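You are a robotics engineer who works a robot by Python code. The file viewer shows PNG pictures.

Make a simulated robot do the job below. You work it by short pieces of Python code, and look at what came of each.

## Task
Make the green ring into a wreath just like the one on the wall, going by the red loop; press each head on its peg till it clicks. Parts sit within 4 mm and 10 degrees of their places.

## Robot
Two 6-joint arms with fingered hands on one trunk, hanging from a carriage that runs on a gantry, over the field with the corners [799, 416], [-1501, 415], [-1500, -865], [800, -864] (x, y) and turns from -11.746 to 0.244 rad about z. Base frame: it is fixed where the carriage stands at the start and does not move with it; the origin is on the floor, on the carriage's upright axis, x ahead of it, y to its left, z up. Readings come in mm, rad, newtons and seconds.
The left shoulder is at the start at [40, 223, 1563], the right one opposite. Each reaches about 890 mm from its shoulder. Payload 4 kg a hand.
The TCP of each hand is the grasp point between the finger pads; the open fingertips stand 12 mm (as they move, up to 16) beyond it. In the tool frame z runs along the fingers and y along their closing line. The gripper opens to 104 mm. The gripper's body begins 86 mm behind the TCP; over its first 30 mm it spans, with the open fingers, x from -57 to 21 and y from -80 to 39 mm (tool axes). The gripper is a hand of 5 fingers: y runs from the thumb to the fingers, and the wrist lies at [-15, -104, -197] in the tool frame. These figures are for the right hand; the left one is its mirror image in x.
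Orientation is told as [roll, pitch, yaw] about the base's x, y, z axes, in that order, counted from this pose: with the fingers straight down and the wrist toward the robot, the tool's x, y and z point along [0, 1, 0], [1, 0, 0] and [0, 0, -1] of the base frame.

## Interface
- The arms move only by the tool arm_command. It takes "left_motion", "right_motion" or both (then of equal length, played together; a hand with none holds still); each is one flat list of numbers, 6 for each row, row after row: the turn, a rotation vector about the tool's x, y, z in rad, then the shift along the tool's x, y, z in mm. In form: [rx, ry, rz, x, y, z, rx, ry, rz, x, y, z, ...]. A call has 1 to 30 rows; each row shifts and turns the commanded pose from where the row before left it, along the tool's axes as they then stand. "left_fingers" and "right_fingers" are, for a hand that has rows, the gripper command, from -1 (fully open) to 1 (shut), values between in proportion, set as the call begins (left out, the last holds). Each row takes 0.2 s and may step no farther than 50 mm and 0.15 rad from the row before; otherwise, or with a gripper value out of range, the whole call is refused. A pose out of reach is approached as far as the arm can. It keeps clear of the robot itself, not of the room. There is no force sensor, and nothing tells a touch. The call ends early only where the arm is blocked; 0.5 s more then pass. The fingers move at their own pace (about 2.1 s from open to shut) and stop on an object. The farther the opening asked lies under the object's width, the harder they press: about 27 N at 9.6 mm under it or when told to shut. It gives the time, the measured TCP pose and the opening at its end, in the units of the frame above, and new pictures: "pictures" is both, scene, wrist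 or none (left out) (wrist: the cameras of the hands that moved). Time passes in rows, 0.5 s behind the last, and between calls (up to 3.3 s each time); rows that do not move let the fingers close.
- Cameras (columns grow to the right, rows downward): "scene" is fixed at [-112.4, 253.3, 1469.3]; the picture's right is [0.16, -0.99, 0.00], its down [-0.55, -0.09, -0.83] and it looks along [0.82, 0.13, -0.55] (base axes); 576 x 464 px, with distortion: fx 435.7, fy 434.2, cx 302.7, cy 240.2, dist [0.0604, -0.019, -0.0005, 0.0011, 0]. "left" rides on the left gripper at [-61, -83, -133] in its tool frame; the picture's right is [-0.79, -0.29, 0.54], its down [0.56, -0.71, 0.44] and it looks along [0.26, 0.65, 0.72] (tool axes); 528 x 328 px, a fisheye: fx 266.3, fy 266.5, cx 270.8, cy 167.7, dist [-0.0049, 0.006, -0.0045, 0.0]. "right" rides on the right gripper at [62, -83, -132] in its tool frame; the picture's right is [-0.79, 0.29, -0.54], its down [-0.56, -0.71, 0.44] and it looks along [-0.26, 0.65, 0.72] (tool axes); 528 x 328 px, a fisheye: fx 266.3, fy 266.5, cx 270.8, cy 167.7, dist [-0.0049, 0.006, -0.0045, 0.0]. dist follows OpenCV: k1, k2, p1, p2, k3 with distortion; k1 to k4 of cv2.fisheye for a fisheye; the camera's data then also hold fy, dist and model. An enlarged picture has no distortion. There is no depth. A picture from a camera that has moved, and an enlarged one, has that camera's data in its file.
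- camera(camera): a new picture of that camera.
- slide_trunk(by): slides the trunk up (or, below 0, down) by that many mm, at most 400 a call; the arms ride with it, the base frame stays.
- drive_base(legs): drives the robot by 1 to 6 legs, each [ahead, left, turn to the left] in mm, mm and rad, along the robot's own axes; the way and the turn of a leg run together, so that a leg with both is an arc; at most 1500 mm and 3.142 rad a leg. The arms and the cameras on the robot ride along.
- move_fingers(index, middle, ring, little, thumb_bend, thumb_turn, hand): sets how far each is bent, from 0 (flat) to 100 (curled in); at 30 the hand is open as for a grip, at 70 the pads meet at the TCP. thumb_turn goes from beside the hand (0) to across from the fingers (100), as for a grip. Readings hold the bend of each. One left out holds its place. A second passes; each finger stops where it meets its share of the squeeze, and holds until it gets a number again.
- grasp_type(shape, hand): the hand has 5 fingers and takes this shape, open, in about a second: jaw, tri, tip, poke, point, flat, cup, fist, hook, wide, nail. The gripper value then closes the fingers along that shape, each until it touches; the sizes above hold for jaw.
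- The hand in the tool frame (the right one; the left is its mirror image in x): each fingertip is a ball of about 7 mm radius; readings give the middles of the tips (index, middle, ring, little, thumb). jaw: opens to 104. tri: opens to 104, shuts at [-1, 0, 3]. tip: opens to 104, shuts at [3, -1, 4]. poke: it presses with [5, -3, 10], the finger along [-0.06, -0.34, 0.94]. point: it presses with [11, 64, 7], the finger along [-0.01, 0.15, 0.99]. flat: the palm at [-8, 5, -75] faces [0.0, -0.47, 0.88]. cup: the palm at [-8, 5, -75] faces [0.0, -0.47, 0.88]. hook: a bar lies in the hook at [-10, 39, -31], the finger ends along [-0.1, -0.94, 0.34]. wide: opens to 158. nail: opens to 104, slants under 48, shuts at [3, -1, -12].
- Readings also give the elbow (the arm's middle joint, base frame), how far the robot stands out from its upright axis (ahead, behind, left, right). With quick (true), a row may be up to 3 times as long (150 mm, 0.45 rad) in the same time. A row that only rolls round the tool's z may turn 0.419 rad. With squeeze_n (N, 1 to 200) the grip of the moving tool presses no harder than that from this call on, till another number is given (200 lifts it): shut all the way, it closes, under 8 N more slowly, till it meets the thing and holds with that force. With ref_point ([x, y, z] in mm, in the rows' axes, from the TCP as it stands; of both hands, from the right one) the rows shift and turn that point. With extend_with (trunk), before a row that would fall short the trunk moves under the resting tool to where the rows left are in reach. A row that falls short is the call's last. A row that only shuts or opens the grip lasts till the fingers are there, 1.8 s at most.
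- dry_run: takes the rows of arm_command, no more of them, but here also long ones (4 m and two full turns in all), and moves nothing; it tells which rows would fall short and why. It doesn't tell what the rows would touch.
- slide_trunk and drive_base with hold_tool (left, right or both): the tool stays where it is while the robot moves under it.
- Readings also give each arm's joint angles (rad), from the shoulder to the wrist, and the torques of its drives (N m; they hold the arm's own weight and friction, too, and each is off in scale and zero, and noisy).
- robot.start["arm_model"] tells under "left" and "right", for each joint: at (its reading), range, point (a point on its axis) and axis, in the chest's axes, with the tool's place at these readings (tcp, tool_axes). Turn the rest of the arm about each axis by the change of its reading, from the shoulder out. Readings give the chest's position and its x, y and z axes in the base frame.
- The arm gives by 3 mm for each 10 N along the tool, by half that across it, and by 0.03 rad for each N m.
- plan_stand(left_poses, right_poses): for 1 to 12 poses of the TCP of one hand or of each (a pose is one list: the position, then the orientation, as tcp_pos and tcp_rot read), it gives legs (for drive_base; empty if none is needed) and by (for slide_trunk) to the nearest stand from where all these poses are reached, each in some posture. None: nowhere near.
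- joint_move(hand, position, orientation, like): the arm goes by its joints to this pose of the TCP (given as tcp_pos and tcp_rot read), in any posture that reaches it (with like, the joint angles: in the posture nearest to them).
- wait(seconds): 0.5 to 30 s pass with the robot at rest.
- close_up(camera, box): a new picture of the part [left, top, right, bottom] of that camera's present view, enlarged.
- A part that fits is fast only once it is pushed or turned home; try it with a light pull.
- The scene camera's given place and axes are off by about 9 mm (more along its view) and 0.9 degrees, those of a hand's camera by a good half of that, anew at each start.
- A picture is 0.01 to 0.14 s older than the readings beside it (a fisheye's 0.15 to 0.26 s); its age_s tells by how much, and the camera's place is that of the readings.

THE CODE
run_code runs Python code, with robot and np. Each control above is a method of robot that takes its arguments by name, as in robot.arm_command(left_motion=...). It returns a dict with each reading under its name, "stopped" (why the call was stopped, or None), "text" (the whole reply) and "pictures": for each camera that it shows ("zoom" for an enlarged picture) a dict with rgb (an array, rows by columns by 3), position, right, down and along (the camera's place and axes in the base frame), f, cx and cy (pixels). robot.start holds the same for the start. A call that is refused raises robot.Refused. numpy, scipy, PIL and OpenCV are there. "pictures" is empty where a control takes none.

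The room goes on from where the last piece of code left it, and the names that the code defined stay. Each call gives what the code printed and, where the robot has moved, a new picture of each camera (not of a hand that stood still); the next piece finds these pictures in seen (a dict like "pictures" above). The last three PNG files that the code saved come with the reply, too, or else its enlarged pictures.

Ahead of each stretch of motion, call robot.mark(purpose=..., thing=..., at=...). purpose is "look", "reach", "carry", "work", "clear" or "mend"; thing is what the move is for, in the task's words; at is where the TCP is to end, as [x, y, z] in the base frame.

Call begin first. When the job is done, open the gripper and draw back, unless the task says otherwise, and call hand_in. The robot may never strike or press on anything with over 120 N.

Request:
begin()

```text
The code runs in /workdir/runs/start0.
time: 0.0
left_tcp_pos: [316.0, 492.8, 1046.0]
left_tcp_rot: [0.001, 0.0, -0.001]
left_finger_gap: 103.6
left_shape: jaw
left_bend: [30.0, 30.0, 30.0, 30.0, 30.0, 98.0]
left_fingertips: [[-11.5, 57.8, 3.3], [9.9, 59.0, 3.4], [31.4, 59.6, -0.1], [55.2, 55.1, -18.4], [-0.3, -59.1, 1.5]]
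left_joint angles: [-0.728, 0.965, 0.0, 1.869, 0.391, -0.442, 0.6]
left_joint torques: [1.24, 8.11, -0.48, 5.56, -0.73, 0.54, 0.01]
left_elbow: [-67.8, 504.5, 1400.0]
right_tcp_pos: [617.6, 79.9, 999.5]
right_tcp_rot: [0.001, 0.002, 0.0]
right_finger_gap: 103.6
right_shape: jaw
right_bend: [30.0, 30.0, 30.0, 30.0, 30.0, 98.0]
right_fingertips: [[10.4, 58.3, 3.1], [-9.7, 59.5, 4.6], [-31.1, 59.2, 0.2], [-54.8, 54.5, -17.3], [-0.1, -58.9, 2.2]]
right_joint angles: [0.85, -0.377, 0.0, 0.248, 2.433, 0.586, -2.442]
right_joint torques: [19.09, -5.79, 0.32, 6.53, 0.53, -0.6, -0.09]
right_elbow: [299.2, -96.8, 1374.4]
trunk travel left (down, up): [-736.0, 64.0]
robot x, y, heading: [-3.2, -1.8, -0.002]
stands out: [694.0, 141.0, 582.0, 295.0]
chest position: [1.1, -0.0, 1562.2]
chest axes: [[1.0, 0.0, 0.0], [0.0, 1.0, 0.0], [0.0, 0.0, 1.0]]
at 0 s; pictures: scene, right, left
```

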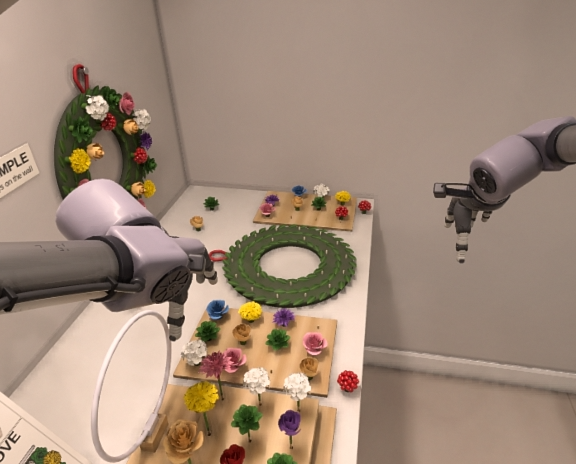

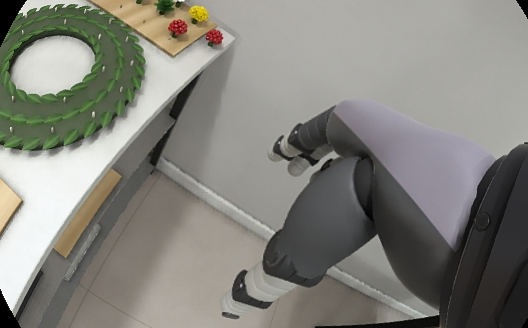

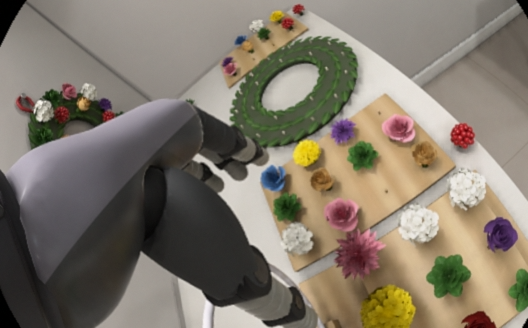

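```python
import json, os
print(robot.start.keys())
print(json.dumps(robot.start['arm_model'],default=lambda o:o.tolist()))
for k,v in robot.start['pictures'].items():
    print(k,{a:b for a,b in v.items() if a!='rgb'})
from PIL import Image
def save(p,name):
    Image.fromarray(p['rgb']).save(name)
r=robot.close_up(camera='scene',box=[30,50,190,230]); z1=r['pictures']['zoom']; print(r['text']); print({a:b for a,b in z1.items() if a!='rgb'}, z1['rgb'].shape)
r=robot.close_up(camera='scene',box=[180,170,390,320]); z2=r['pictures']['zoom']
r=robot.close_up(camera='scene',box=[160,280,380,464]); z3=r['pictures']['zoom']
```

```text
dict_keys(['stopped', 'text', 'time', 'left_tcp_pos', 'left_tcp_rot', 'left_finger_gap', 'left_shape', 'left_bend', 'left_fingertips', 'left_joint angles', 'left_joint torques', 'left_elbow', 'right_tcp_pos', 'right_tcp_rot', 'right_finger_gap', 'right_shape', 'right_bend', 'right_fingertips', 'right_joint angles', 'right_joint torques', 'right_elbow', 'trunk travel left (down, up)', 'robot x, y, heading', 'stands out', 'chest position', 'chest axes', 'pictures', 'arm_model'])
{"left": {"at": [-0.72728, 0.96587, 0.0, 1.8696, 0.39043, -0.44104, 0.60039], "range": [[-1.15192, 2.96706], [-0.40143, 2.56563], [0.0, 0.0], [0.03491, 2.51327], [-2.86234, 2.86234], [-2.00713, 2.00713], [-3.00197, 3.00197]], "point": [[40.0, 152.3, 0.0], [40.0, 223.0, 0.0], [1.0, 307.9, -43.8], [-67.5, 506.1, -166.3], [9.8, 505.9, -234.9], [211.4, 506.7, -320.9], [244.5, 506.6, -364.8]], "axis": [[0.0, -1.0, 0.0], [0.747, 0.0, -0.6648], [0.0, 0.0, 0.0], [-0.5468, -0.5687, -0.6145], [-0.8252, 0.2421, 0.5103], [-0.4519, -0.8251, -0.3392], [-0.6016, 0.001, 0.7988]], "slides": [false, false, false, false, false, false, false], "tcp": [315.8, 491.5, -518.1], "tool_axes": [[0.0007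, 1.0, -0.0008], [1.0, -0.0007, -0.0003], [-0.0003, -0.0008, -1.0]]}, "right": {"at": [0.8498, -0.37629, 0.0, 0.24784, 2.43316, 0.58591, -2.44154], "range": [[-1.15192, 2.96706], [-0.40143, 2.56563], [0.0, 0.0], [0.03491, 2.51327], [-2.86234, 2.86234], [-2.00713, 2.00713], [-3.00197, 3.00197]], "point": [[40.0, -152.4, 0.0], [40.0, -223.0, 0.0], [112.1, -185.0, -63.4], [300.4, -96.5, -188.5], [369.2, -58.6, -255.7], [513.2, 64.1, -366.3], [546.3, 64.1, -410.2]], "axis": [[0.0, -1.0, 0.0], [-0.6601, 0.0, -0.7512], [0.0, 0.0, 0.0], [0.2761, -0.93, -0.2426], [0.8392, 0.3563, -0.4109], [-0.5145, 0.7649, -0.3875], [0.6018, 0.0001, -0.7987]], "slides": [false, false, false, false, false, false, false], "tcp": [617.7, 79.2, -563.5], "tool_axes": [[0.0, 1.0, 0.0002], [1.0, 0.0, -0.0001], [-0.0001, 0.0002, -1.0]]}}
scene {'position': array([-112.4,  253.3, 1469.3]), 'right': array([ 0.1612, -0.9869,  0.    ]), 'down': array([-0.5457, -0.0892, -0.8332]), 'along': array([ 0.8223,  0.1343, -0.5529]), 'f': 435.7, 'cx': 302.7, 'cy': 240.2, 'fy': 434.2, 'dist': array([ 0.0604, -0.019 , -0.0005,  0.0011,  0.    ]), 'model': 'radial', 'age_s': 0.023}
right {'position': array([ 535.6,  139.8, 1131.4]), 'right': array([ 0.288 , -0.7894,  0.5421]), 'down': array([-0.7062, -0.5575, -0.4365]), 'along': array([ 0.6468, -0.2571, -0.7181]), 'f': 266.3, 'cx': 270.8, 'cy': 167.7, 'fy': 266.5, 'dist': array([-0.0049,  0.006 , -0.0045,  0.    ]), 'model': 'fisheye', 'age_s': 0.216}
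left {'position': array([ 232.9,  431.5, 1177.3]), 'right': array([-0.2888, -0.789 , -0.5423]), 'down': array([-0.7058,  0.5582, -0.4362]), 'along': array([ 0.6469,  0.2567, -0.7181]), 'f': 266.3, 'cx': 270.8, 'cy': 167.7, 'fy': 266.5, 'dist': array([-0.0049,  0.006 , -0.0045,  0.    ]), 'model': 'fisheye', 'age_s': 0.178}
2.59 times; it has an f, cx and cy of its own
{'position': array([-112.4,  253.3, 1469.3]), 'right': array([ 0.1612, -0.9869,  0.    ]), 'down': array([-0.5457, -0.0892, -0.8332]), 'along': array([ 0.8223,  0.1343, -0.5529]), 'f': 1126.5, 'cx': 768.2, 'cy': 486.5, 'age_s': 0.023} (461, 576, 3)
at 0 s; pictures: 002_zoom.png, 003_zoom.png, 004_zoom.png
```

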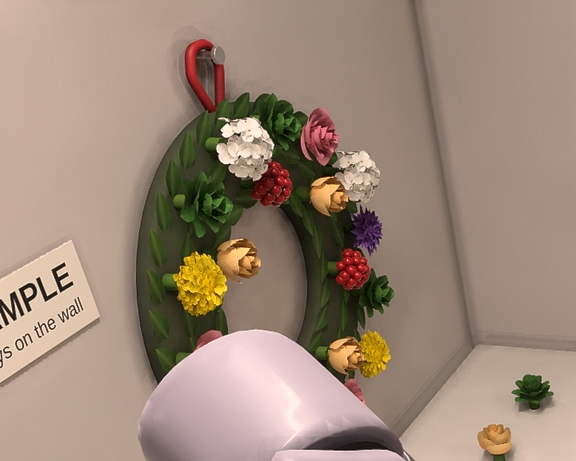

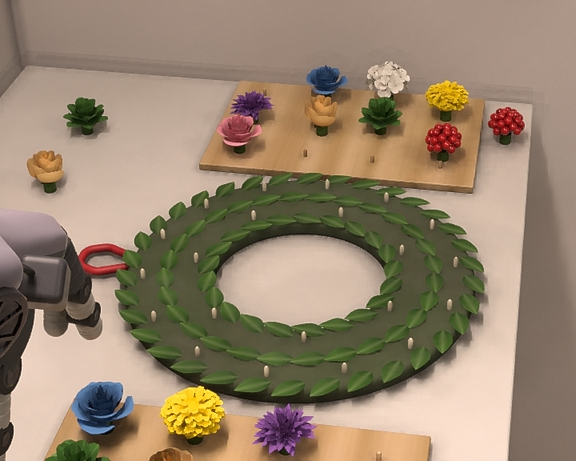

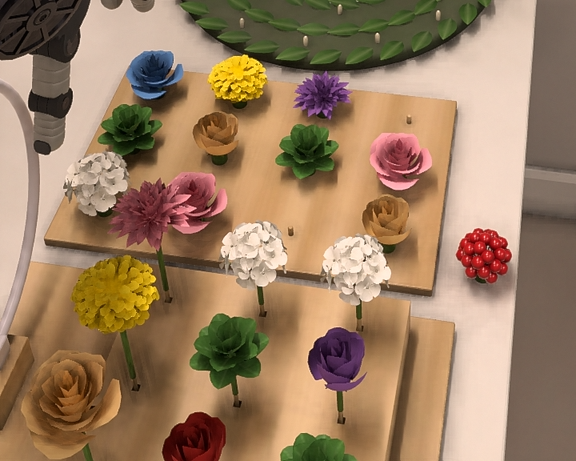

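```python
r=robot.close_up(camera='scene',box=[0,130,90,220]); 
r=robot.close_up(camera='scene',box=[0,340,150,464]); 
r=robot.close_up(camera='left',box=[0,60,140,170]); 
```

```text
at 0 s; pictures: 005_zoom.png, 006_zoom.png, 007_zoom.png
```

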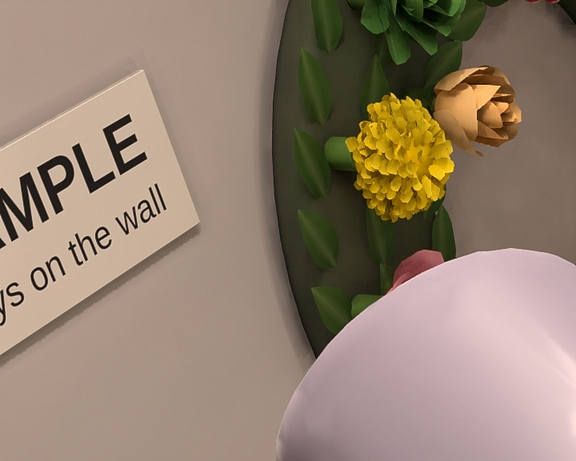

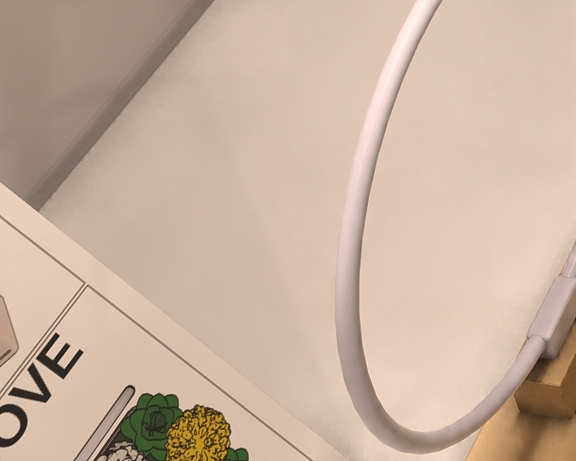

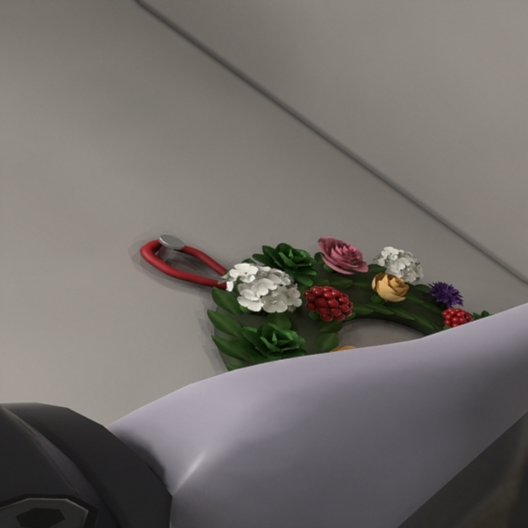

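```python
r=robot.close_up(camera='scene',box=[200,205,365,315]); zr=r['pictures']['zoom']
r=robot.close_up(camera='right',box=[0,0,240,160]); zrr=r['pictures']['zoom']
r=robot.close_up(camera='left',box=[240,70,500,290]); zl=r['pictures']['zoom']
```

```text
at 0 s; pictures: 008_zoom.png, 009_zoom.png, 010_zoom.png
```

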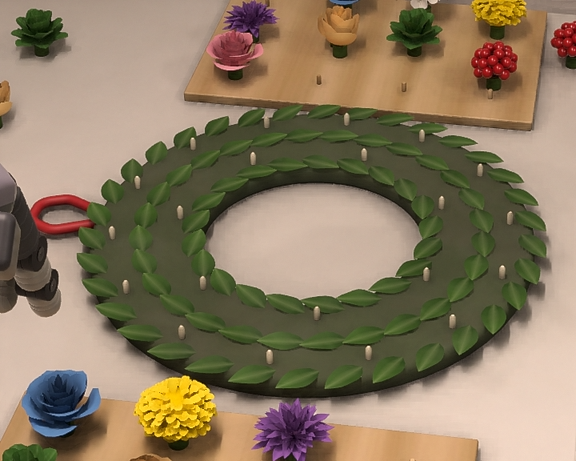

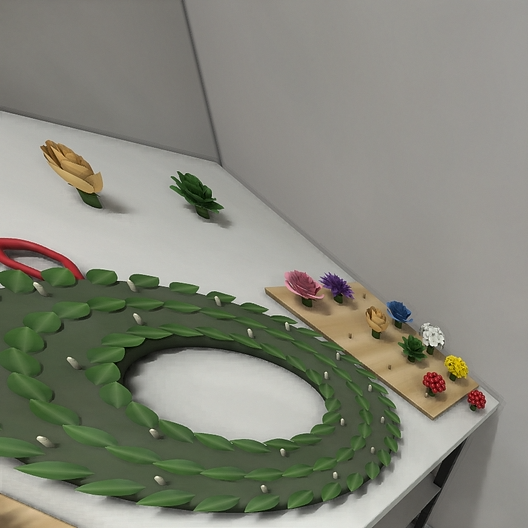

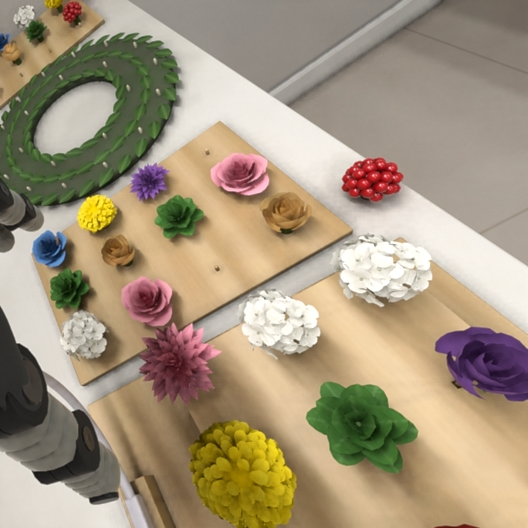

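```python
import cv2
from scipy.spatial.transform import Rotation as Rot
from scipy.optimize import least_squares
np.set_printoptions(precision=1,suppress=True,linewidth=160)
def camR(p): return np.array([p['right'],p['down'],p['along']],float).T
def ray(p,uv):
    uv=np.array(uv,float).reshape(-1,1,2)
    K=np.array([[p['f'],0,p['cx']],[0,p.get('fy',p['f']),p['cy']],[0,0,1]],float)
    m=p.get('model')
    if m=='fisheye':
        x=(uv[:,0,0]-p['cx'])/p['f']; y=(uv[:,0,1]-p['cy'])/p['fy']
        td=np.hypot(x,y); t=td.copy(); k=p['dist']
        for i in range(10):
            t=td/(1+k[0]*t**2+k[1]*t**4+k[2]*t**6+k[3]*t**8)
        s=np.sin(t)/np.maximum(td,1e-9)
        d=np.stack([x*s,y*s,np.cos(t)],1)
    else:
        n=cv2.undistortPoints(uv,K,np.array(p['dist'],float) if m else None)[:,0]
        d=np.c_[n,np.ones(len(n))]
    d=d@camR(p).T
    d/=np.linalg.norm(d,axis=1,keepdims=True)
    return d[0] if len(d)==1 else d
def proj(p,X):
    X=np.array(X,float).reshape(-1,3)
    c=(X-p['position'])@np.linalg.inv(camR(p)).T
    m=p.get('model')
    if m=='fisheye':
        r=np.hypot(c[:,0],c[:,1]); t=np.arctan2(r,c[:,2]); k=p['dist']
        td=t*(1+k[0]*t**2+k[1]*t**4+k[2]*t**6+k[3]*t**8)
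        x=c[:,0]/np.maximum(r,1e-9)*td; y=c[:,1]/np.maximum(r,1e-9)*td
    else:
        x=c[:,0]/c[:,2]; y=c[:,1]/c[:,2]
        if m:
            k1,k2,p1,p2,k3=p['dist']; r2=x*x+y*y; f=1+k1*r2+k2*r2**2+k3*r2**3
            x,y=x*f+2*p1*x*y+p2*(r2+2*x*x), y*f+p1*(r2+2*y*y)+2*p2*x*y
    o=np.stack([x*p['f']+p['cx'],y*p.get('fy',p['f'])+p['cy']],1)
    return o[0] if len(o)==1 else o
def tri(*obs):
    A=np.zeros((3,3));b=np.zeros(3)
    for p,uv in obs:
        d=ray(p,uv);M=np.eye(3)-np.outer(d,d);A+=M;b+=M@p['position']
    X=np.linalg.solve(A,b)
    return X,[round(float(np.linalg.norm(np.cross(X-p['position'],ray(p,uv)))),1) for p,uv in obs]
def onz(p,uv,z):
    d=ray(p,uv).reshape(-1,3); t=(z-p['position'][2])/d[:,2]
    o=p['position']+d*t[:,None]
    return o[0] if len(o)==1 else o
S0=robot.start['pictures']['scene'];L0=robot.start['pictures']['left'];R0=robot.start['pictures']['right']
print('red near',tri((S0,(348,381)),(L0,(462,135))))
print('red far',tri((S0,(365,206)),(L0,(299,8)),(R0,(215,37))))
print('red far b',tri((S0,(342,212)),(L0,(287,23)),(R0,(178,28))))
print('yel near',tri((S0,(250,311)),(L0,(307,152))))
print('white tall',tri((S0,(297,386)),(L0,(467,187))))
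print('yellow tall',tri((S0,(202,396)),(L0,(387,308))))
print('board corner far',tri((z2,(473,187)),(R0,(173,56))))
print('board corner near',tri((z3,(456,100)),(zl,(220,122))))
print('board corner near2',tri((z3,(433,290)),(zl,(352,231))))
print('sample white',tri((z1,(245,147)),(L0,(43,109))))
print('sample pink',tri((z1,(320,135)),(L0,(69,90))))
print('nail',tri((z1,(218,55)),(L0,(21,97))))
```

```text
red near (array([396.9, 261.3, 825.3]), [9.7, 9.7])
red far (array([1054.7,  260.2,  816.1]), [12.7, 4.7, 9.9])
red far b (array([993.2, 327. , 824.1]), [14.1, 7.5, 10.8])
yel near (array([530. , 476.8, 839. ]), [10.2, 10.2])
white tall (array([306.9, 337.4, 912.8]), [8.7, 8.7])
yellow tall (array([244.3, 459.3, 954.6]), [6.8, 6.8])
board corner far (array([889.5, 277.8, 837.3]), [7.9, 7.9])
board corner near (array([574.7, 295.8, 796.3]), [11.5, 11.5])
board corner near2 (array([370.3, 296.3, 813.4]), [11.6, 11.6])
sample white (array([ 684.6,  804.2, 1201.2]), [8.3, 8.3])
sample pink (array([ 818.1,  820.9, 1171.5]), [10.3, 10.3])
nail (array([ 709.7,  827.8, 1262.3]), [11.5, 11.5])
at 0 s; pictures: none, as the robot has not moved
```

```python
def zoom(cam,box): return robot.close_up(camera=cam,box=[int(round(b)) for b in box])['pictures']['zoom']
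za=zoom('scene',[290,170,386,247]); zb=zoom('scene',[180,175,276,252]); zc=zoom('scene',[275,325,371,402])
print(za['f'],za['rgb'].shape)
```

```text
2601.2 (461, 576, 3)
at 0 s; pictures: 011_zoom.png, 012_zoom.png, 013_zoom.png
```

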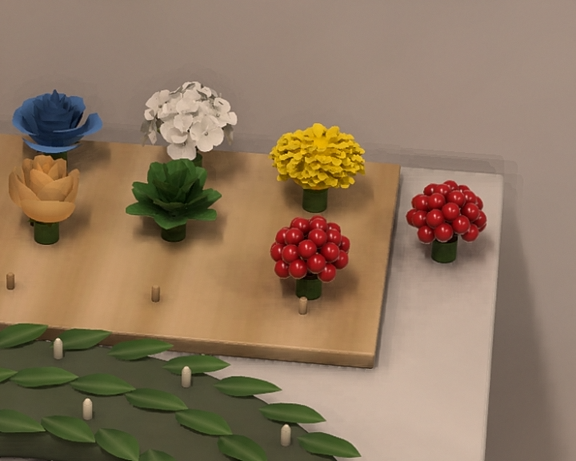

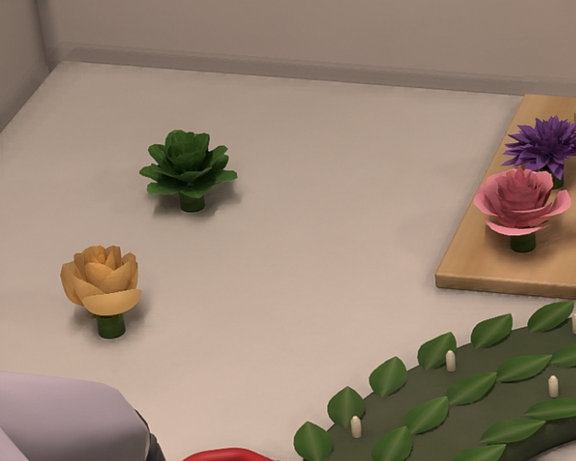

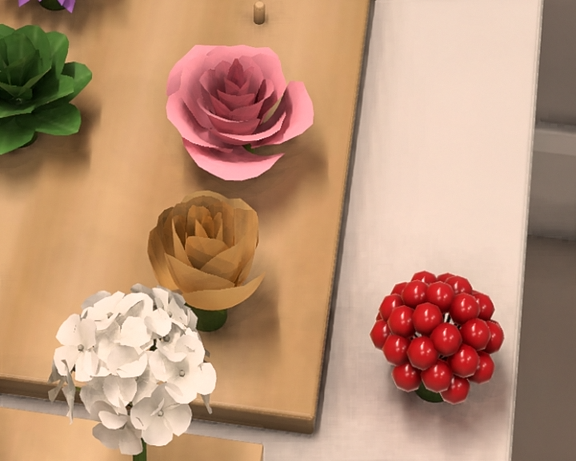

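```python
import time
outer=[(111,233),(137,182),(193,143),(267,121),(346,118),(422,134),(479,170),(510,217),(502,271),(452,321),(368,352),(269,356),(181,331),(125,286)]
inner=[(180,212),(253,158),(363,153),(441,202),(426,274),(316,313),(202,282)]
for z in (810,):
    Po=onz(zr,outer,z);Pi=onz(zr,inner,z);c=Po.mean(0);print(c,Pi.mean(0))
    for P in (Po,Pi):
        d=P-c;print(np.hypot(d[:,0],d[:,1]),np.degrees(np.arctan2(d[:,1],d[:,0])))
    lp=onz(zr,(32,215),z-8)-c;print('loop',lp,np.degrees(np.arctan2(lp[1],lp[0])))
print(onz(S0,[(188,186),(374,196),(357,460),(10,397)],790))
print(onz(S0,[(252,222),(353,232),(357,197),(265,192),(172,376),(328,395),(336,320),(205,308)],798))
zs=zoom('scene',[50,55,170,150]); zs2=zoom('scene',[50,120,170,215])
```

```text
[779.2 433.6 810. ] [779.  433.7 810. ]
[146.8 146.3 147.2 148.8 149.9 150.2 146.5 146.8 146.6 147.7 148.5 148.8 148.  147.6] [ 103.4   77.1   50.8   25.     0.   -25.3  -51.4  -77.1 -103.2 -129.5 -154.9  179.8  154.4  128.9]
[ 99.9 101.  103.  100.4 101.  102.6 101.6] [  90.2   38.   -12.3  -64.1 -116.7 -167.7  141.6]
loop [-11.3 212.   -8. ] 93.03866133953524
[[1169.2  864.2  790. ]
 [1198.8  227.7  790. ]
 [ 287.   231.4  790. ]
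 [ 308.4  855.   790. ]]
[[ 958.6  580.9  798. ]
 [ 951.3  281.   798. ]
 [1167.7  282.5  798. ]
 [1154.2  587.9  798. ]
 [ 388.5  584.4  798. ]
 [ 393.   289.7  798. ]
 [ 586.3  294.   798. ]
 [ 577.4  588.7  798. ]]
at 0 s; pictures: 014_zoom.png, 015_zoom.png
```

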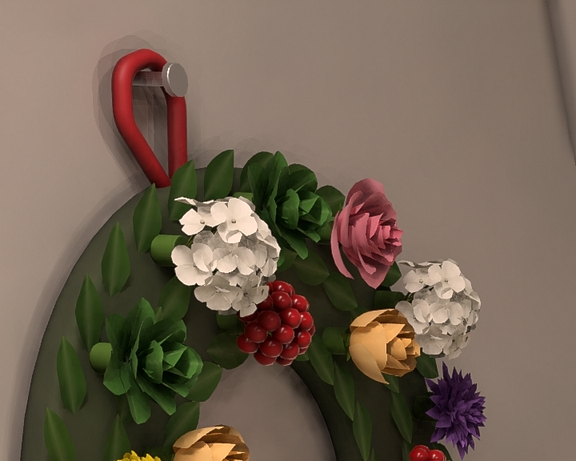

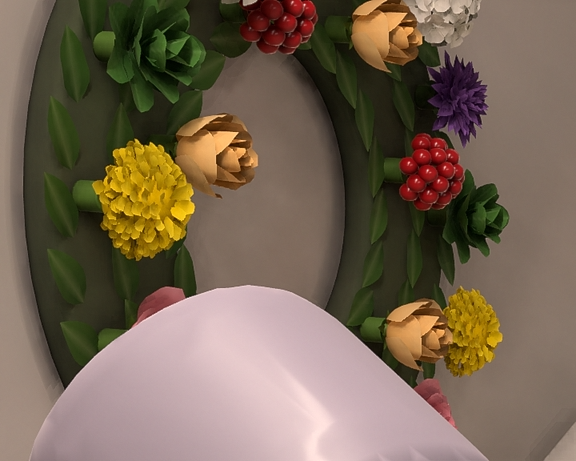

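```python
AM=robot.start['arm_model']
R0T=np.array([[0,1,0],[1,0,0],[0,0,-1]],float).T
def rpy2R(rpy): return Rot.from_euler('xyz',rpy).as_matrix()@R0T
def R2rpy(R): return Rot.from_matrix(R@R0T.T).as_euler('xyz')
def yawR(deg): return rpy2R([0,0,np.radians(deg)])
def rodr(a,t):
    K=np.array([[0,-a[2],a[1]],[a[2],0,-a[0]],[-a[1],a[0],0]]);return np.eye(3)+np.sin(t)*K+(1-np.cos(t))*K@K
ARM={}
for h in('left','right'):
    m=AM[h];ax=np.array(m['axis'],float);n=np.linalg.norm(ax,axis=1);ax[n>0]/=n[n>0,None]
    ARM[h]=dict(at=np.array(m['at']),pt=np.array(m['point'],float),ax=ax,tcp=np.array(m['tcp'],float),R=Rot.from_matrix(np.array(m['tool_axes'],float).T).as_matrix(),rng=np.array(m['range']))
JI=[0,1,3,4,5,6]
def fk(h,q):
    A=ARM[h];R=np.eye(3);t=np.zeros(3);P=[];W=[]
    for i in range(7):
        P.append(R@A['pt'][i]+t);W.append(R@A['ax'][i])
        if i==2: continue
        Ri=rodr(A['ax'][i],q[i]-A['at'][i]);t=R@(A['pt'][i]-Ri@A['pt'][i])+t;R=R@Ri
    return R@A['tcp']+t,R@A['R'],np.array(P),np.array(W)
def ik(h,p,R,q0,it=60):
    q=np.array(q0,float);rg=ARM[h]['rng']
    for k in range(it):
        pp,RR,P,W=fk(h,q)
        e=np.r_[(p-pp)/300,Rot.from_matrix(R@RR.T).as_rotvec()]
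        if np.linalg.norm(e)<2e-4: return q,True
        J=np.array([np.r_[np.cross(W[i],pp-P[i])/300,W[i]] for i in JI]).T
        dq=J.T@np.linalg.solve(J@J.T+1e-4*np.eye(6),e);s=np.abs(dq).max()
        if s>.3:dq*=.3/s
        q[JI]+=dq;q=np.clip(q,rg[:,0],rg[:,1])
    return q,False
def chestT(x,y,hd,z): return np.array([x,y,z],float),rodr([0,0,1],hd)
def ikw(h,C,p,R,q0): return ik(h,C[1].T@(np.array(p,float)-C[0]),C[1].T@R,q0)
def allik(h,C,p,R,n=25,seed=0):
    rs=np.random.RandomState(seed);rg=ARM[h]['rng'];S=[]
    for k in range(n):
        q,ok=ikw(h,C,p,R,rs.uniform(rg[:,0],rg[:,1]))
        if ok and not any(np.abs(q-s).max()<.05 for s in S):S.append(q)
    return S
np.set_printoptions(precision=2,suppress=True,linewidth=170)
C=chestT(450,-50,0.2,1400)
for p in [(780,434,850),(420,450,830),(1100,400,830)]:
  for yw in (0,45,90,135):
    for q in allik('left',C,p,yawR(yw),12):
        P=fk('left',q)[2]@C[1].T+C[0];print(p,yw,q,P[3].round(),P[5].round())
```

```text
(780, 434, 850) 0 [-0.18  0.73  0.    1.41 -2.09  0.67  2.66] [ 383.  397. 1141.] [ 676.  449. 1047.]
(780, 434, 850) 0 [-0.2   0.51  0.    1.73  0.6  -0.87 -0.16] [ 381.  335. 1100.] [ 676.  449. 1047.]
(780, 434, 850) 45 [-0.17  0.25  0.    1.69 -0.18 -1.01  0.75] [ 403.  255. 1066.] [ 696.  371. 1047.]
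(780, 434, 850) 90 [ 0.02  0.09  0.    1.5  -0.55 -1.4   1.44] [ 474.  214. 1058.] [ 765.  330. 1047.]
(780, 434, 850) 135 [ 0.26  0.08  0.    1.2  -0.48 -1.81  2.09] [ 556.  226. 1077.] [ 843.  350. 1047.]
(420, 450, 830) 90 [-1.07  0.53  0.    1.9  -0.45 -1.    2.11] [ 170.  298. 1230.] [ 405.  346. 1027.]
(420, 450, 830) 135 [-0.84  0.5   0.    1.95 -0.06 -1.57  2.47] [ 212.  298. 1176.] [ 483.  366. 1027.]
(420, 450, 830) 135 [-0.83  0.96  0.    1.88 -2.78  1.48 -0.53] [ 266.  429. 1246.] [ 483.  366. 1027.]
at 0 s; pictures: none, as the robot has not moved
```

```python
hp=dict(purpleF=(272,199),pinkF=(266,209),blueF=(298,190),peachF=(298,202),whiteF=(321,189),greenF=(319,202),yellowF=(343,197),redF=(342,212),redFL=(365,206),greenL=(211,203),peachL=(197,221),
blueN=(217,309),yellowN=(250,311),purpleN=(283,317),greenN1=(207,331),peachN1=(242,332),greenN2=(278,339),pinkN1=(314,343),whiteN=(194,351),pinkN2=(233,358),peachN2=(309,366),redNL=(348,381))
H0={k:onz(S0,v,822 if k.endswith('L') else 830) for k,v in hp.items()}
for k,v in H0.items(): print(k,v.round())
print('dahlia',tri((S0,(214,364)),(L0,(359,253))),'white1',tri((S0,(256,380)),(L0,(419,223))),'green',tri((S0,(246,418)),(L0,(449,275))),'purple',tri((S0,(290,422)),(L0,(500,234))))
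print('hoop base',onz(S0,(152,430),830),'hoop top',[onz(S0,(150,312),z) for z in (1000,1030,1060)])
def yawrange(C,p,y0=60):
    q0=np.array([-0.17,0.25,0,1.69,-0.18,-1.01,0.75]);q,ok=ikw('left',C,p,yawR(y0),q0)
    if not ok or q[5]>0: return None
    out=[]
    for s in(-1,1):
        qq=q.copy();y=y0
        while abs(y-y0)<120:
            q2,ok=ikw('left',C,p,yawR(y+s*15),qq,25)
            rg=ARM['left']['rng'];mg=np.minimum(q2-rg[:,0],rg[:,1]-q2)[JI].min()
            if not ok or mg<0.08 or q2[5]>-0.35:break
            qq=q2;y+=s*15
        out.append(y)
    return out
T=[(410,260,830),(410,560,830),(560,560,830),(630,434,850),(780,290,850),(780,580,850),(926,434,850),(1090,260,830),(1130,400,830),(1070,540,830),(1060,720,830)]
for st in [(450,-50,.2,1400),(550,-50,.2,1350),(650,-50,.2,1350),(750,-50,.2,1350),(650,-150,.2,1300),(750,-150,.2,1300),(700,0,.2,1400)]:
    C=chestT(*st);print(st,[yawrange(C,p) for p in T])
```

```text
purpleF [1051.  540.  830.]
pinkF [987. 543. 830.]
blueF [1125.  471.  830.]
peachF [1045.  457.  830.]
whiteF [1143.  399.  830.]
greenF [1056.  394.  830.]
yellowF [1100.  324.  830.]
redF [1005.  319.  830.]
redFL [1067.  254.  822.]
greenL [1010.  722.  822.]
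peachL [900. 726. 822.]
blueN [546. 546. 830.]
yellowN [551. 475. 830.]
purpleN [544. 402. 830.]
greenN1 [480. 545. 830.]
peachN1 [489. 475. 830.]
greenN2 [482. 400. 830.]
pinkN1 [483. 328. 830.]
whiteN [426. 551. 830.]
pinkN2 [421. 473. 830.]
peachN2 [425. 329. 830.]
redNL [410. 256. 822.]
dahlia (array([298.06, 460.29, 956.12]), [6.7, 6.7]) white1 (array([303.04, 400.37, 921.62]), [8.1, 8.1]) green (array([244.11, 400.34, 915.13]), [8.0, 8.0]) purple (array([247.03, 337.5 , 913.18]), [8.5, 8.5])
hoop base [260.85 556.5  830.  ] hoop top [array([ 347.99,  568.4 , 1000.  ]), array([ 318.56,  548.26, 1030.  ]), array([ 289.13,  528.12, 1060.  ])]
Traceback (most recent call last):
  File "code8", line 23, in <module>
    C=chestT(*st);print(st,[yawrange(C,p) for p in T])
                            ~~~~~~~~^^^^^
  File "code8", line 15, in yawrange
    q2,ok=ikw('left',C,p,yawR(y+s*15),qq,25)
          ~~~^^^^^^^^^^^^^^^^^^^^^^^^^^^^^^^
TypeError: ikw() takes 5 positional arguments but 6 were given
at 0 s; pictures: none, as the robot has not moved
```

```python
def ikw(h,C,p,R,q0,it=60): return ik(h,C[1].T@(np.array(p,float)-C[0]),C[1].T@R,q0,it)
print(T)
for st in [(450,-50,.2,1400),(550,-50,.2,1350),(650,-50,.2,1350),(750,-50,.2,1350),(650,-150,.2,1300),(750,-150,.2,1300),(700,0,.2,1400),(550,-150,.2,1300),(400,-100,.2,1350)]:
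    C=chestT(*st);print(st,[yawrange(C,p) for p in T])
```

```text
[(410, 260, 830), (410, 560, 830), (560, 560, 830), (630, 434, 850), (780, 290, 850), (780, 580, 850), (926, 434, 850), (1090, 260, 830), (1130, 400, 830), (1070, 540, 830), (1060, 720, 830)]
(450, -50, 0.2, 1400) [None, None, [45, 180], [-60, 135], [-60, 135], [-45, 150], [-45, 120], None, None, None, None]
(550, -50, 0.2, 1350) [None, None, None, [60, 120], [-60, 60], [-60, 135], [-60, 135], [-60, 105], [-30, 75], [0, 75], None]
(650, -50, 0.2, 1350) [None, None, None, None, [-60, 75], None, [-60, 120], [-60, 60], [-60, 135], [-45, 135], None]
(750, -50, 0.2, 1350) [None, None, None, None, [60, 135], None, [15, 120], [-60, 60], [-60, 135], [-60, 180], [15, 120]]
(650, -150, 0.2, 1300) [None, None, None, None, [45, 105], None, [-60, 120], [-60, 120], [-45, 120], [-15, 120], None]
(750, -150, 0.2, 1300) [None, None, None, None, None, None, None, [-60, 120], [-60, 135], [-45, 165], None]
(700, 0, 0.2, 1400) [None, None, None, None, [-60, 60], [45, 165], [-60, 135], None, [-60, 150], [-60, 150], [15, 90]]
(550, -150, 0.2, 1300) [None, None, None, None, [0, 105], [45, 180], [-60, 135], [-60, 120], [0, 75], [30, 60], None]
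(400, -100, 0.2, 1350) [None, None, [45, 150], [-60, 120], [-60, 120], [-15, 135], [-30, 105], None, None, None, None]
at 0 s; pictures: none, as the robot has not moved
```

```python
TB=[(780,335,850),(780,535,850),(812,290,850),(812,577,850),(926,434,850),(1067,254,830),(1143,399,830),(987,543,830),(1010,722,830),(900,726,830)]
TA=[(410,256,830),(426,551,830),(546,546,830),(544,402,830),(632,434,850),(747,290,850),(747,577,850)]
t0=time.time()
def yawset(C,p,ys=(-30,0,30,60,90,120),h='left'):
    q=np.array([-0.17,0.25,0,1.69,-0.18,-1.01,0.75]);s='';rg=ARM[h]['rng']
    for y in ys:
        q0=np.array([-0.17,0.4,0,1.69,0,-1.01,np.radians(y-C[2])*1.0]);q2,ok=ikw(h,C,p,yawR(y),q0,20)
        mg=np.minimum(q2-rg[:,0],rg[:,1]-q2)[JI].min()
        s+='#' if ok and mg>.08 and q2[5]<-.3 else '.'
    return s
res=[]
for x in (520,600,680):
  for y in (50,130,210):
    for z in (1330,1430):
      for hd in (0.2,):
        C=chestT(x,y,hd,z)+(np.degrees(hd),);s=[yawset(C,p) for p in TB];print((x,y,hd,z),' '.join(s),sum(a.count('#') for a in s))
print(time.time()-t0)
```

```text
(520, 50, 0.2, 1330) ##.... ###### #..... ###### ###### #..... ####.. ###### ..##.. .##### 39
(520, 50, 0.2, 1430) ###... ###### ##.... ###### ###### ##.... ...... #####. ...... ..###. 33
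(520, 130, 0.2, 1330) #..... ###### ...... ###### ###... ...... ####.. ###### .####. ###### 36
(520, 130, 0.2, 1430) #..... ###### ...... ###### ###### ...... ...... #####. ..##.. ###### 32
(520, 210, 0.2, 1330) ...... ###... ...... ###### #..... ...... #..... ###### ###### ###### 29
(520, 210, 0.2, 1430) ...... ###### ...... ###### ##.... ...... ...... ###### .####. ###### 30
(600, 50, 0.2, 1330) ##.... ..#### #..... ..#### ###### #..... #####. ###### .##### ###### 40
(600, 50, 0.2, 1430) ###... ###### ##.... ###### ###### #..... ####.. ###### ..##.. .##### 41
(600, 130, 0.2, 1330) ...... ###### ...... ###### ###... ...... ###... ###### ###### ###### 36
(600, 130, 0.2, 1430) #..... ###### ...... ###### ####.# ...... ####.. ###### .####. ###### 38
(600, 210, 0.2, 1330) ...... ###... ...... ###### #..... ...... #..... ###### ###### ###### 29
(600, 210, 0.2, 1430) ...... ###### ...... ###### #..... ...... #..... ###### ###### ###### 32
(680, 50, 0.2, 1330) ...... ....## ...... ...### ###### #..... ###### ###### ###### ###### 36
(680, 50, 0.2, 1430) ####.. #.#### ##.... #.#### ###### #..... ###### ###### .##### .##### 45
(680, 130, 0.2, 1330) ...... ...### ...... ...### ###... ...... ##.... ###### ###### #.#### 28
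(680, 130, 0.2, 1430) ##.... ###### #..... ###### ####.. ...... ###..# ###### ###### ###### 41
(680, 210, 0.2, 1330) ...... ..##.. ...... .##### #..... ...... #..... ####.# ###### ###### 26
(680, 210, 0.2, 1430) ...... ###### ...... ###### ##.... ...... #..... ###### ###### ###### 33
15.296426057815552
at 0 s; pictures: none, as the robot has not moved
```

```python
TA=[(410,256,830),(425,329,830),(426,551,830),(546,546,830),(544,402,830),(632,434,850),(688,319,850),(812,290,850),(747,577,850)]
print(TA)
for x in (200,280,360):
  for y in (-120,-40,40):
    for z in (1350,1450):
      for hd in (0.2,):
        C=chestT(x,y,hd,z)+(np.degrees(hd),);s=[yawset(C,p,(-30,0,30,60,90,120,150)) for p in TA];print((x,y,hd,z),' '.join(s),sum(a.count('#') for a in s))
hpix=[(150,312),(130,322),(110,348),(97,390),(93,430),(100,452),(115,460),(135,447),(160,405),(169,365),(167,335),(160,317)]
def hr(v):
    c=v[:3];n=np.array([np.sin(v[4]),np.cos(v[4]),0]);d=ray(S0,hpix);t=((c-S0['position'])@n)/(d@n);X=S0['position']+d*t[:,None]
    return np.r_[np.linalg.norm(X-c,axis=1)-v[3],(c[2]-v[3]-825)*.5]
o=least_squares(hr,[250,560,940,110,0]);print(o.x,o.fun)
```

```text
[(410, 256, 830), (425, 329, 830), (426, 551, 830), (546, 546, 830), (544, 402, 830), (632, 434, 850), (688, 319, 850), (812, 290, 850), (747, 577, 850)]
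(200, -120, 0.2, 1350) ######. ######. ####### ######. ######. ####### ######. ####... ....... 48
(200, -120, 0.2, 1450) ####### ####### .###### ..###.. ####### #####.. #####.. ....... ....... 40
(200, -40, 0.2, 1350) ###.... ######. ######. ####### ######. ####### ####### ####... ..##... 48
(200, -40, 0.2, 1450) ####..# ####### ####### ######. ####### ######. #####.. ....... ....... 43
(200, 40, 0.2, 1350) #...... ##..... ######. ######. ######. ######. ##....# ###.... .####.. 37
(200, 40, 0.2, 1450) ##..... ####..# ####### ####### ####### ######. #####.. .#..... ....... 40
(280, -120, 0.2, 1350) ######. .#####. #..#### ####### ######. ######. ######. #####.. ..##... 48
(280, -120, 0.2, 1450) ####### ####### ##.#### .#####. ####### ####### ####### ####... ....... 50
(280, -40, 0.2, 1350) ###.... ######. #..###. ######. ######. ######. ######. ######. .####.. 47
(280, -40, 0.2, 1450) #####.# ####### ####### ####### ####### ####### ####### ####... ..##... 54
(280, 40, 0.2, 1350) #...... ###.... ..####. ######. ######. ######. ##..... ##..... ######. 36
(280, 40, 0.2, 1450) ##..... ####..# ####### ####### ####### ####### ###...# ####... .####.. 47
(360, -120, 0.2, 1350) ...###. ...###. ....### ####### #.####. ######. ######. ####### .#####. 45
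(360, -120, 0.2, 1450) #..#### #..#### ##.#### ####### ####### ####### ####### ######. ..##... 52
(360, -40, 0.2, 1350) ....... ...###. ....### #.####. ######. ######. ######. ######. ####### 42
(360, -40, 0.2, 1450) ##.#### ####### #..#### ####### ####### ####### ####### ######. .####.. 56
(360, 40, 0.2, 1350) ....... ....... ....##. ######. ######. ######. ##..... ##..... ####### 31
(360, 40, 0.2, 1450) ##..... ##.##.# #..#### ####### ####### ####### ###...# ###.... ######. 46
[271.88 565.59 929.54 104.17   0.01] [-0.4   0.3   4.13 -0.65 -0.15 -1.67 -1.23 -0.99  4.15  1.46 -3.93 -1.12  0.18]
at 0 s; pictures: none, as the robot has not moved
```

```python
import pickle
def zat(cam,p,X,w=None):
    """6x zoom of camera cam (present picture p) centred on 3D point X"""
    u,v=proj(p,X);W,Hh=(576,464) if cam=='scene' else (528,328)
    w=w or (96 if cam=='scene' else 88);h=w*.8 if cam=='scene' else w
    l=np.clip(u-w/2,0,W-w);t=np.clip(v-h/2,0,Hh-h)
    return zoom(cam,[l,t,l+w,t+h])
t0=time.time()
V0={'scene':[zoom('scene',b) for b in ([215,215,311,292],[275,215,371,292],[215,245,311,322],[275,245,371,322])]}
V0['right']=[zoom('right',b) for b in ([0,0,88,88],[60,0,148,88],[0,70,88,158],[60,70,148,158])]
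V0['left']=[zoom('left',b) for b in ([225,30,313,118],[280,25,368,113],[225,70,313,158])]
print(time.time()-t0)
zf1=zoom('scene',[415,195,511,272]);zf2=zoom('scene',[135,265,231,342])
zt=zoom('right',[200,240,288,328])
def mont(ims,name,cols=2,sc=1):
    ims=[i['rgb'] if isinstance(i,dict) else i for i in ims]
    h=max(i.shape[0] for i in ims);w=max(i.shape[1] for i in ims);rows=-(-len(ims)//cols)
    M=np.zeros((h*rows,w*cols,3),np.uint8)
    for k,i in enumerate(ims):M[k//cols*h:k//cols*h+i.shape[0],k%cols*w:k%cols*w+i.shape[1]]=i
    if sc!=1:M=cv2.resize(M,None,fx=sc,fy=sc,interpolation=cv2.INTER_AREA if sc<1 else cv2.INTER_CUBIC)
    Image.fromarray(M).save(name)
mont(V0['right'],'a.png');mont([zf1,zf2,zt,V0['left'][2]],'b.png')
print({a:b for a,b in V0['right'][0].items() if a!='rgb'})
```

```text
6.866816520690918
{'position': array([ 535.6,  139.8, 1131.4]), 'right': array([ 0.29, -0.79,  0.54]), 'down': array([-0.71, -0.56, -0.44]), 'along': array([ 0.65, -0.26, -0.72]), 'f': 297.8, 'cx': 638.5, 'cy': 638.5, 'age_s': 0.216}
at 0 s; pictures: a.png, b.png
```

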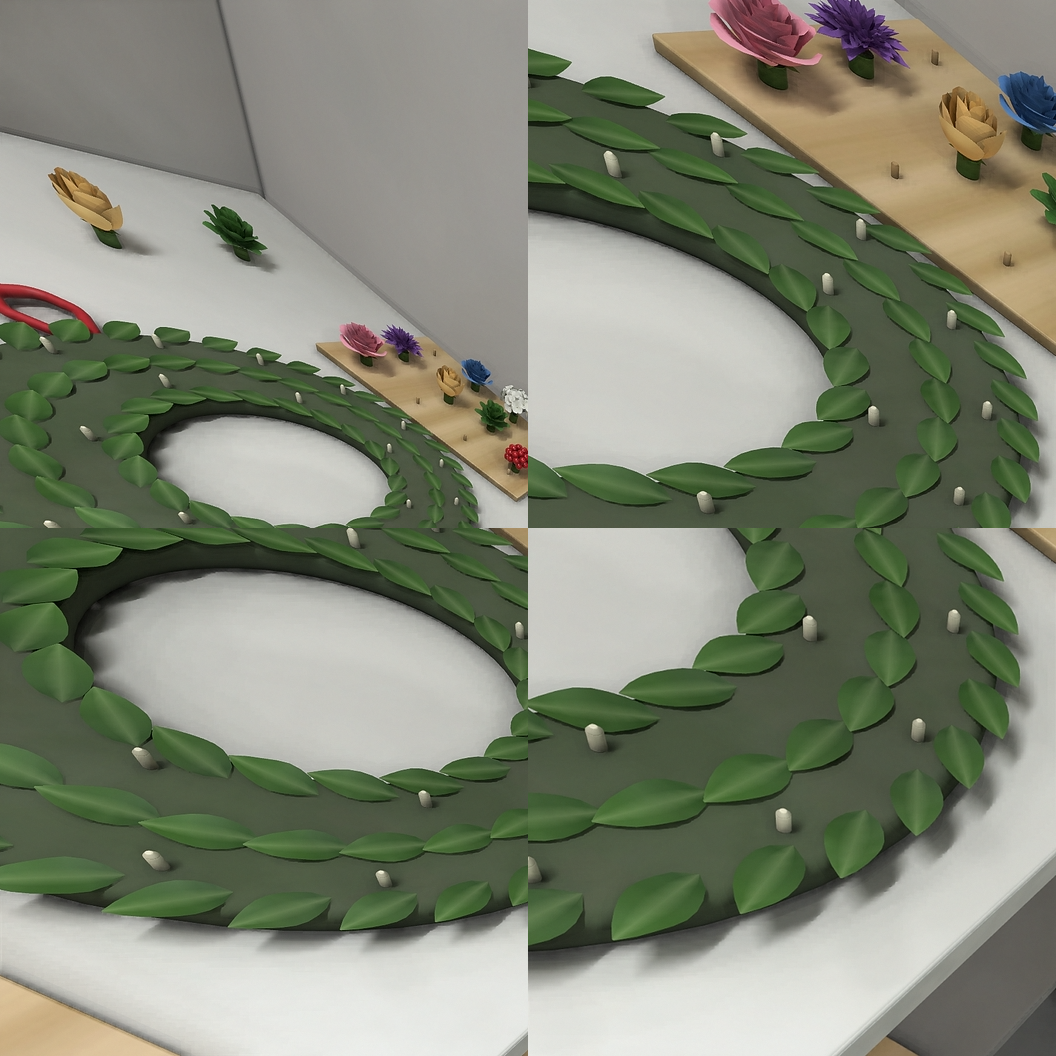

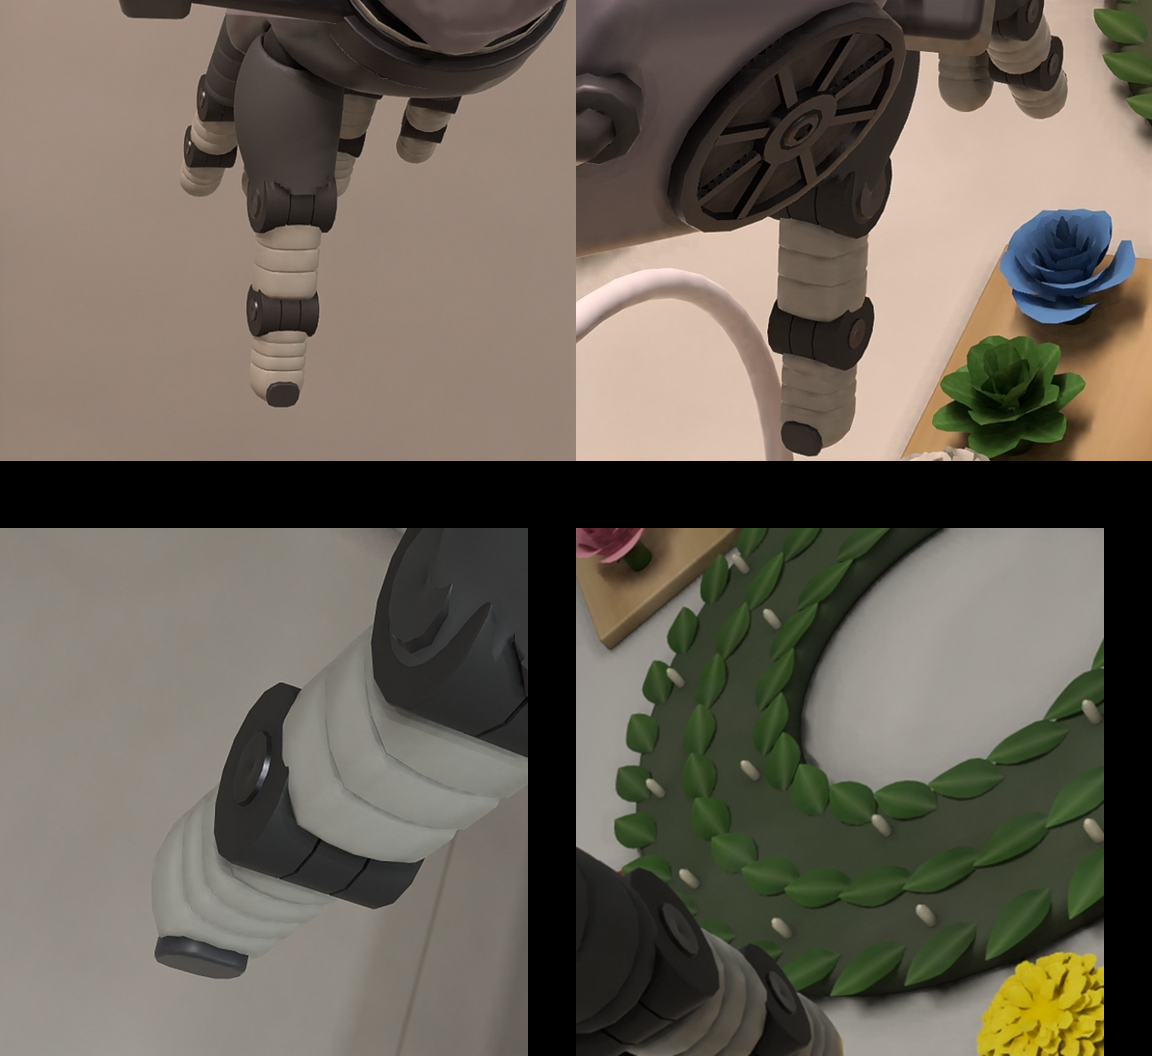

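```python
from scipy import ndimage as ndi
ANG=np.r_[90+180/14+np.arange(14)*360/14, 90+np.arange(7)*360/7]   # 0..13 outer (counter-clockwise from loop), 14..20 inner
def pegs(rp):
    x,y,z,a,ro,ri=rp;r=np.r_[[ro]*14,[ri]*7];t=np.radians(ANG+a)
    return np.c_[x+r*np.cos(t),y+r*np.sin(t),np.full(21,z)]
WB={'scene':np.array([1.0,0.89,0.83]),'left':np.array([1,.99,.99]),'right':np.array([1,1.01,.99])}
def pegblobs(z,cam):
    im=cv2.GaussianBlur(z['rgb'].astype(np.float32),(0,0),.8)/WB[cam]
    R_,G_,B_=im[...,0],im[...,1],im[...,2]
    m=((R_/np.maximum(G_,1)>.955)&(B_/np.maximum(G_,1)>.72)&(G_>70))
    m=ndi.binary_opening(m,iterations=1)
    lab,n=ndi.label(m);out=[]
    for i,s in enumerate(ndi.find_objects(lab)):
        mm=lab[s]==i+1;a=mm.sum()
        if a<25 or a>6000 or s[0].start==0 or s[1].start==0 or s[0].stop==m.shape[0] or s[1].stop==m.shape[1]:continue
        yy,xx=np.nonzero(mm);out.append((xx.mean()+s[1].start,yy.mean()+s[0].start,a))
    return np.array(out).reshape(-1,3),m
ims=[]
for cam in V0:
    for z in V0[cam][:4:2] if cam!='right' else V0[cam][1:3]:
        b,m=pegblobs(z,cam);im=z['rgb'].copy();im[m&~ndi.binary_erosion(m)]=(255,0,255)
        for u in proj(z,pegs([779,433.6,810,0,147.5,101])):cv2.circle(im,(int(u[0]),int(u[1])),3,(0,255,255),-1)
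        ims.append(im)
mont(ims,'a.png',3,.8)
for cam,z,uv in(('scene',V0['scene'][0],(250,260)),('left',V0['left'][2],(350,130)),('right',V0['right'][1],(100,350))): print(cam,z['rgb'][uv[1]-5:uv[1]+5,uv[0]-5:uv[0]+5].mean((0,1)))
```

```text
scene [67.46 84.58 40.74]
left [163.2  159.28 151.84]
right [202.9  203.28 197.17]
at 0 s; pictures: a.png
```

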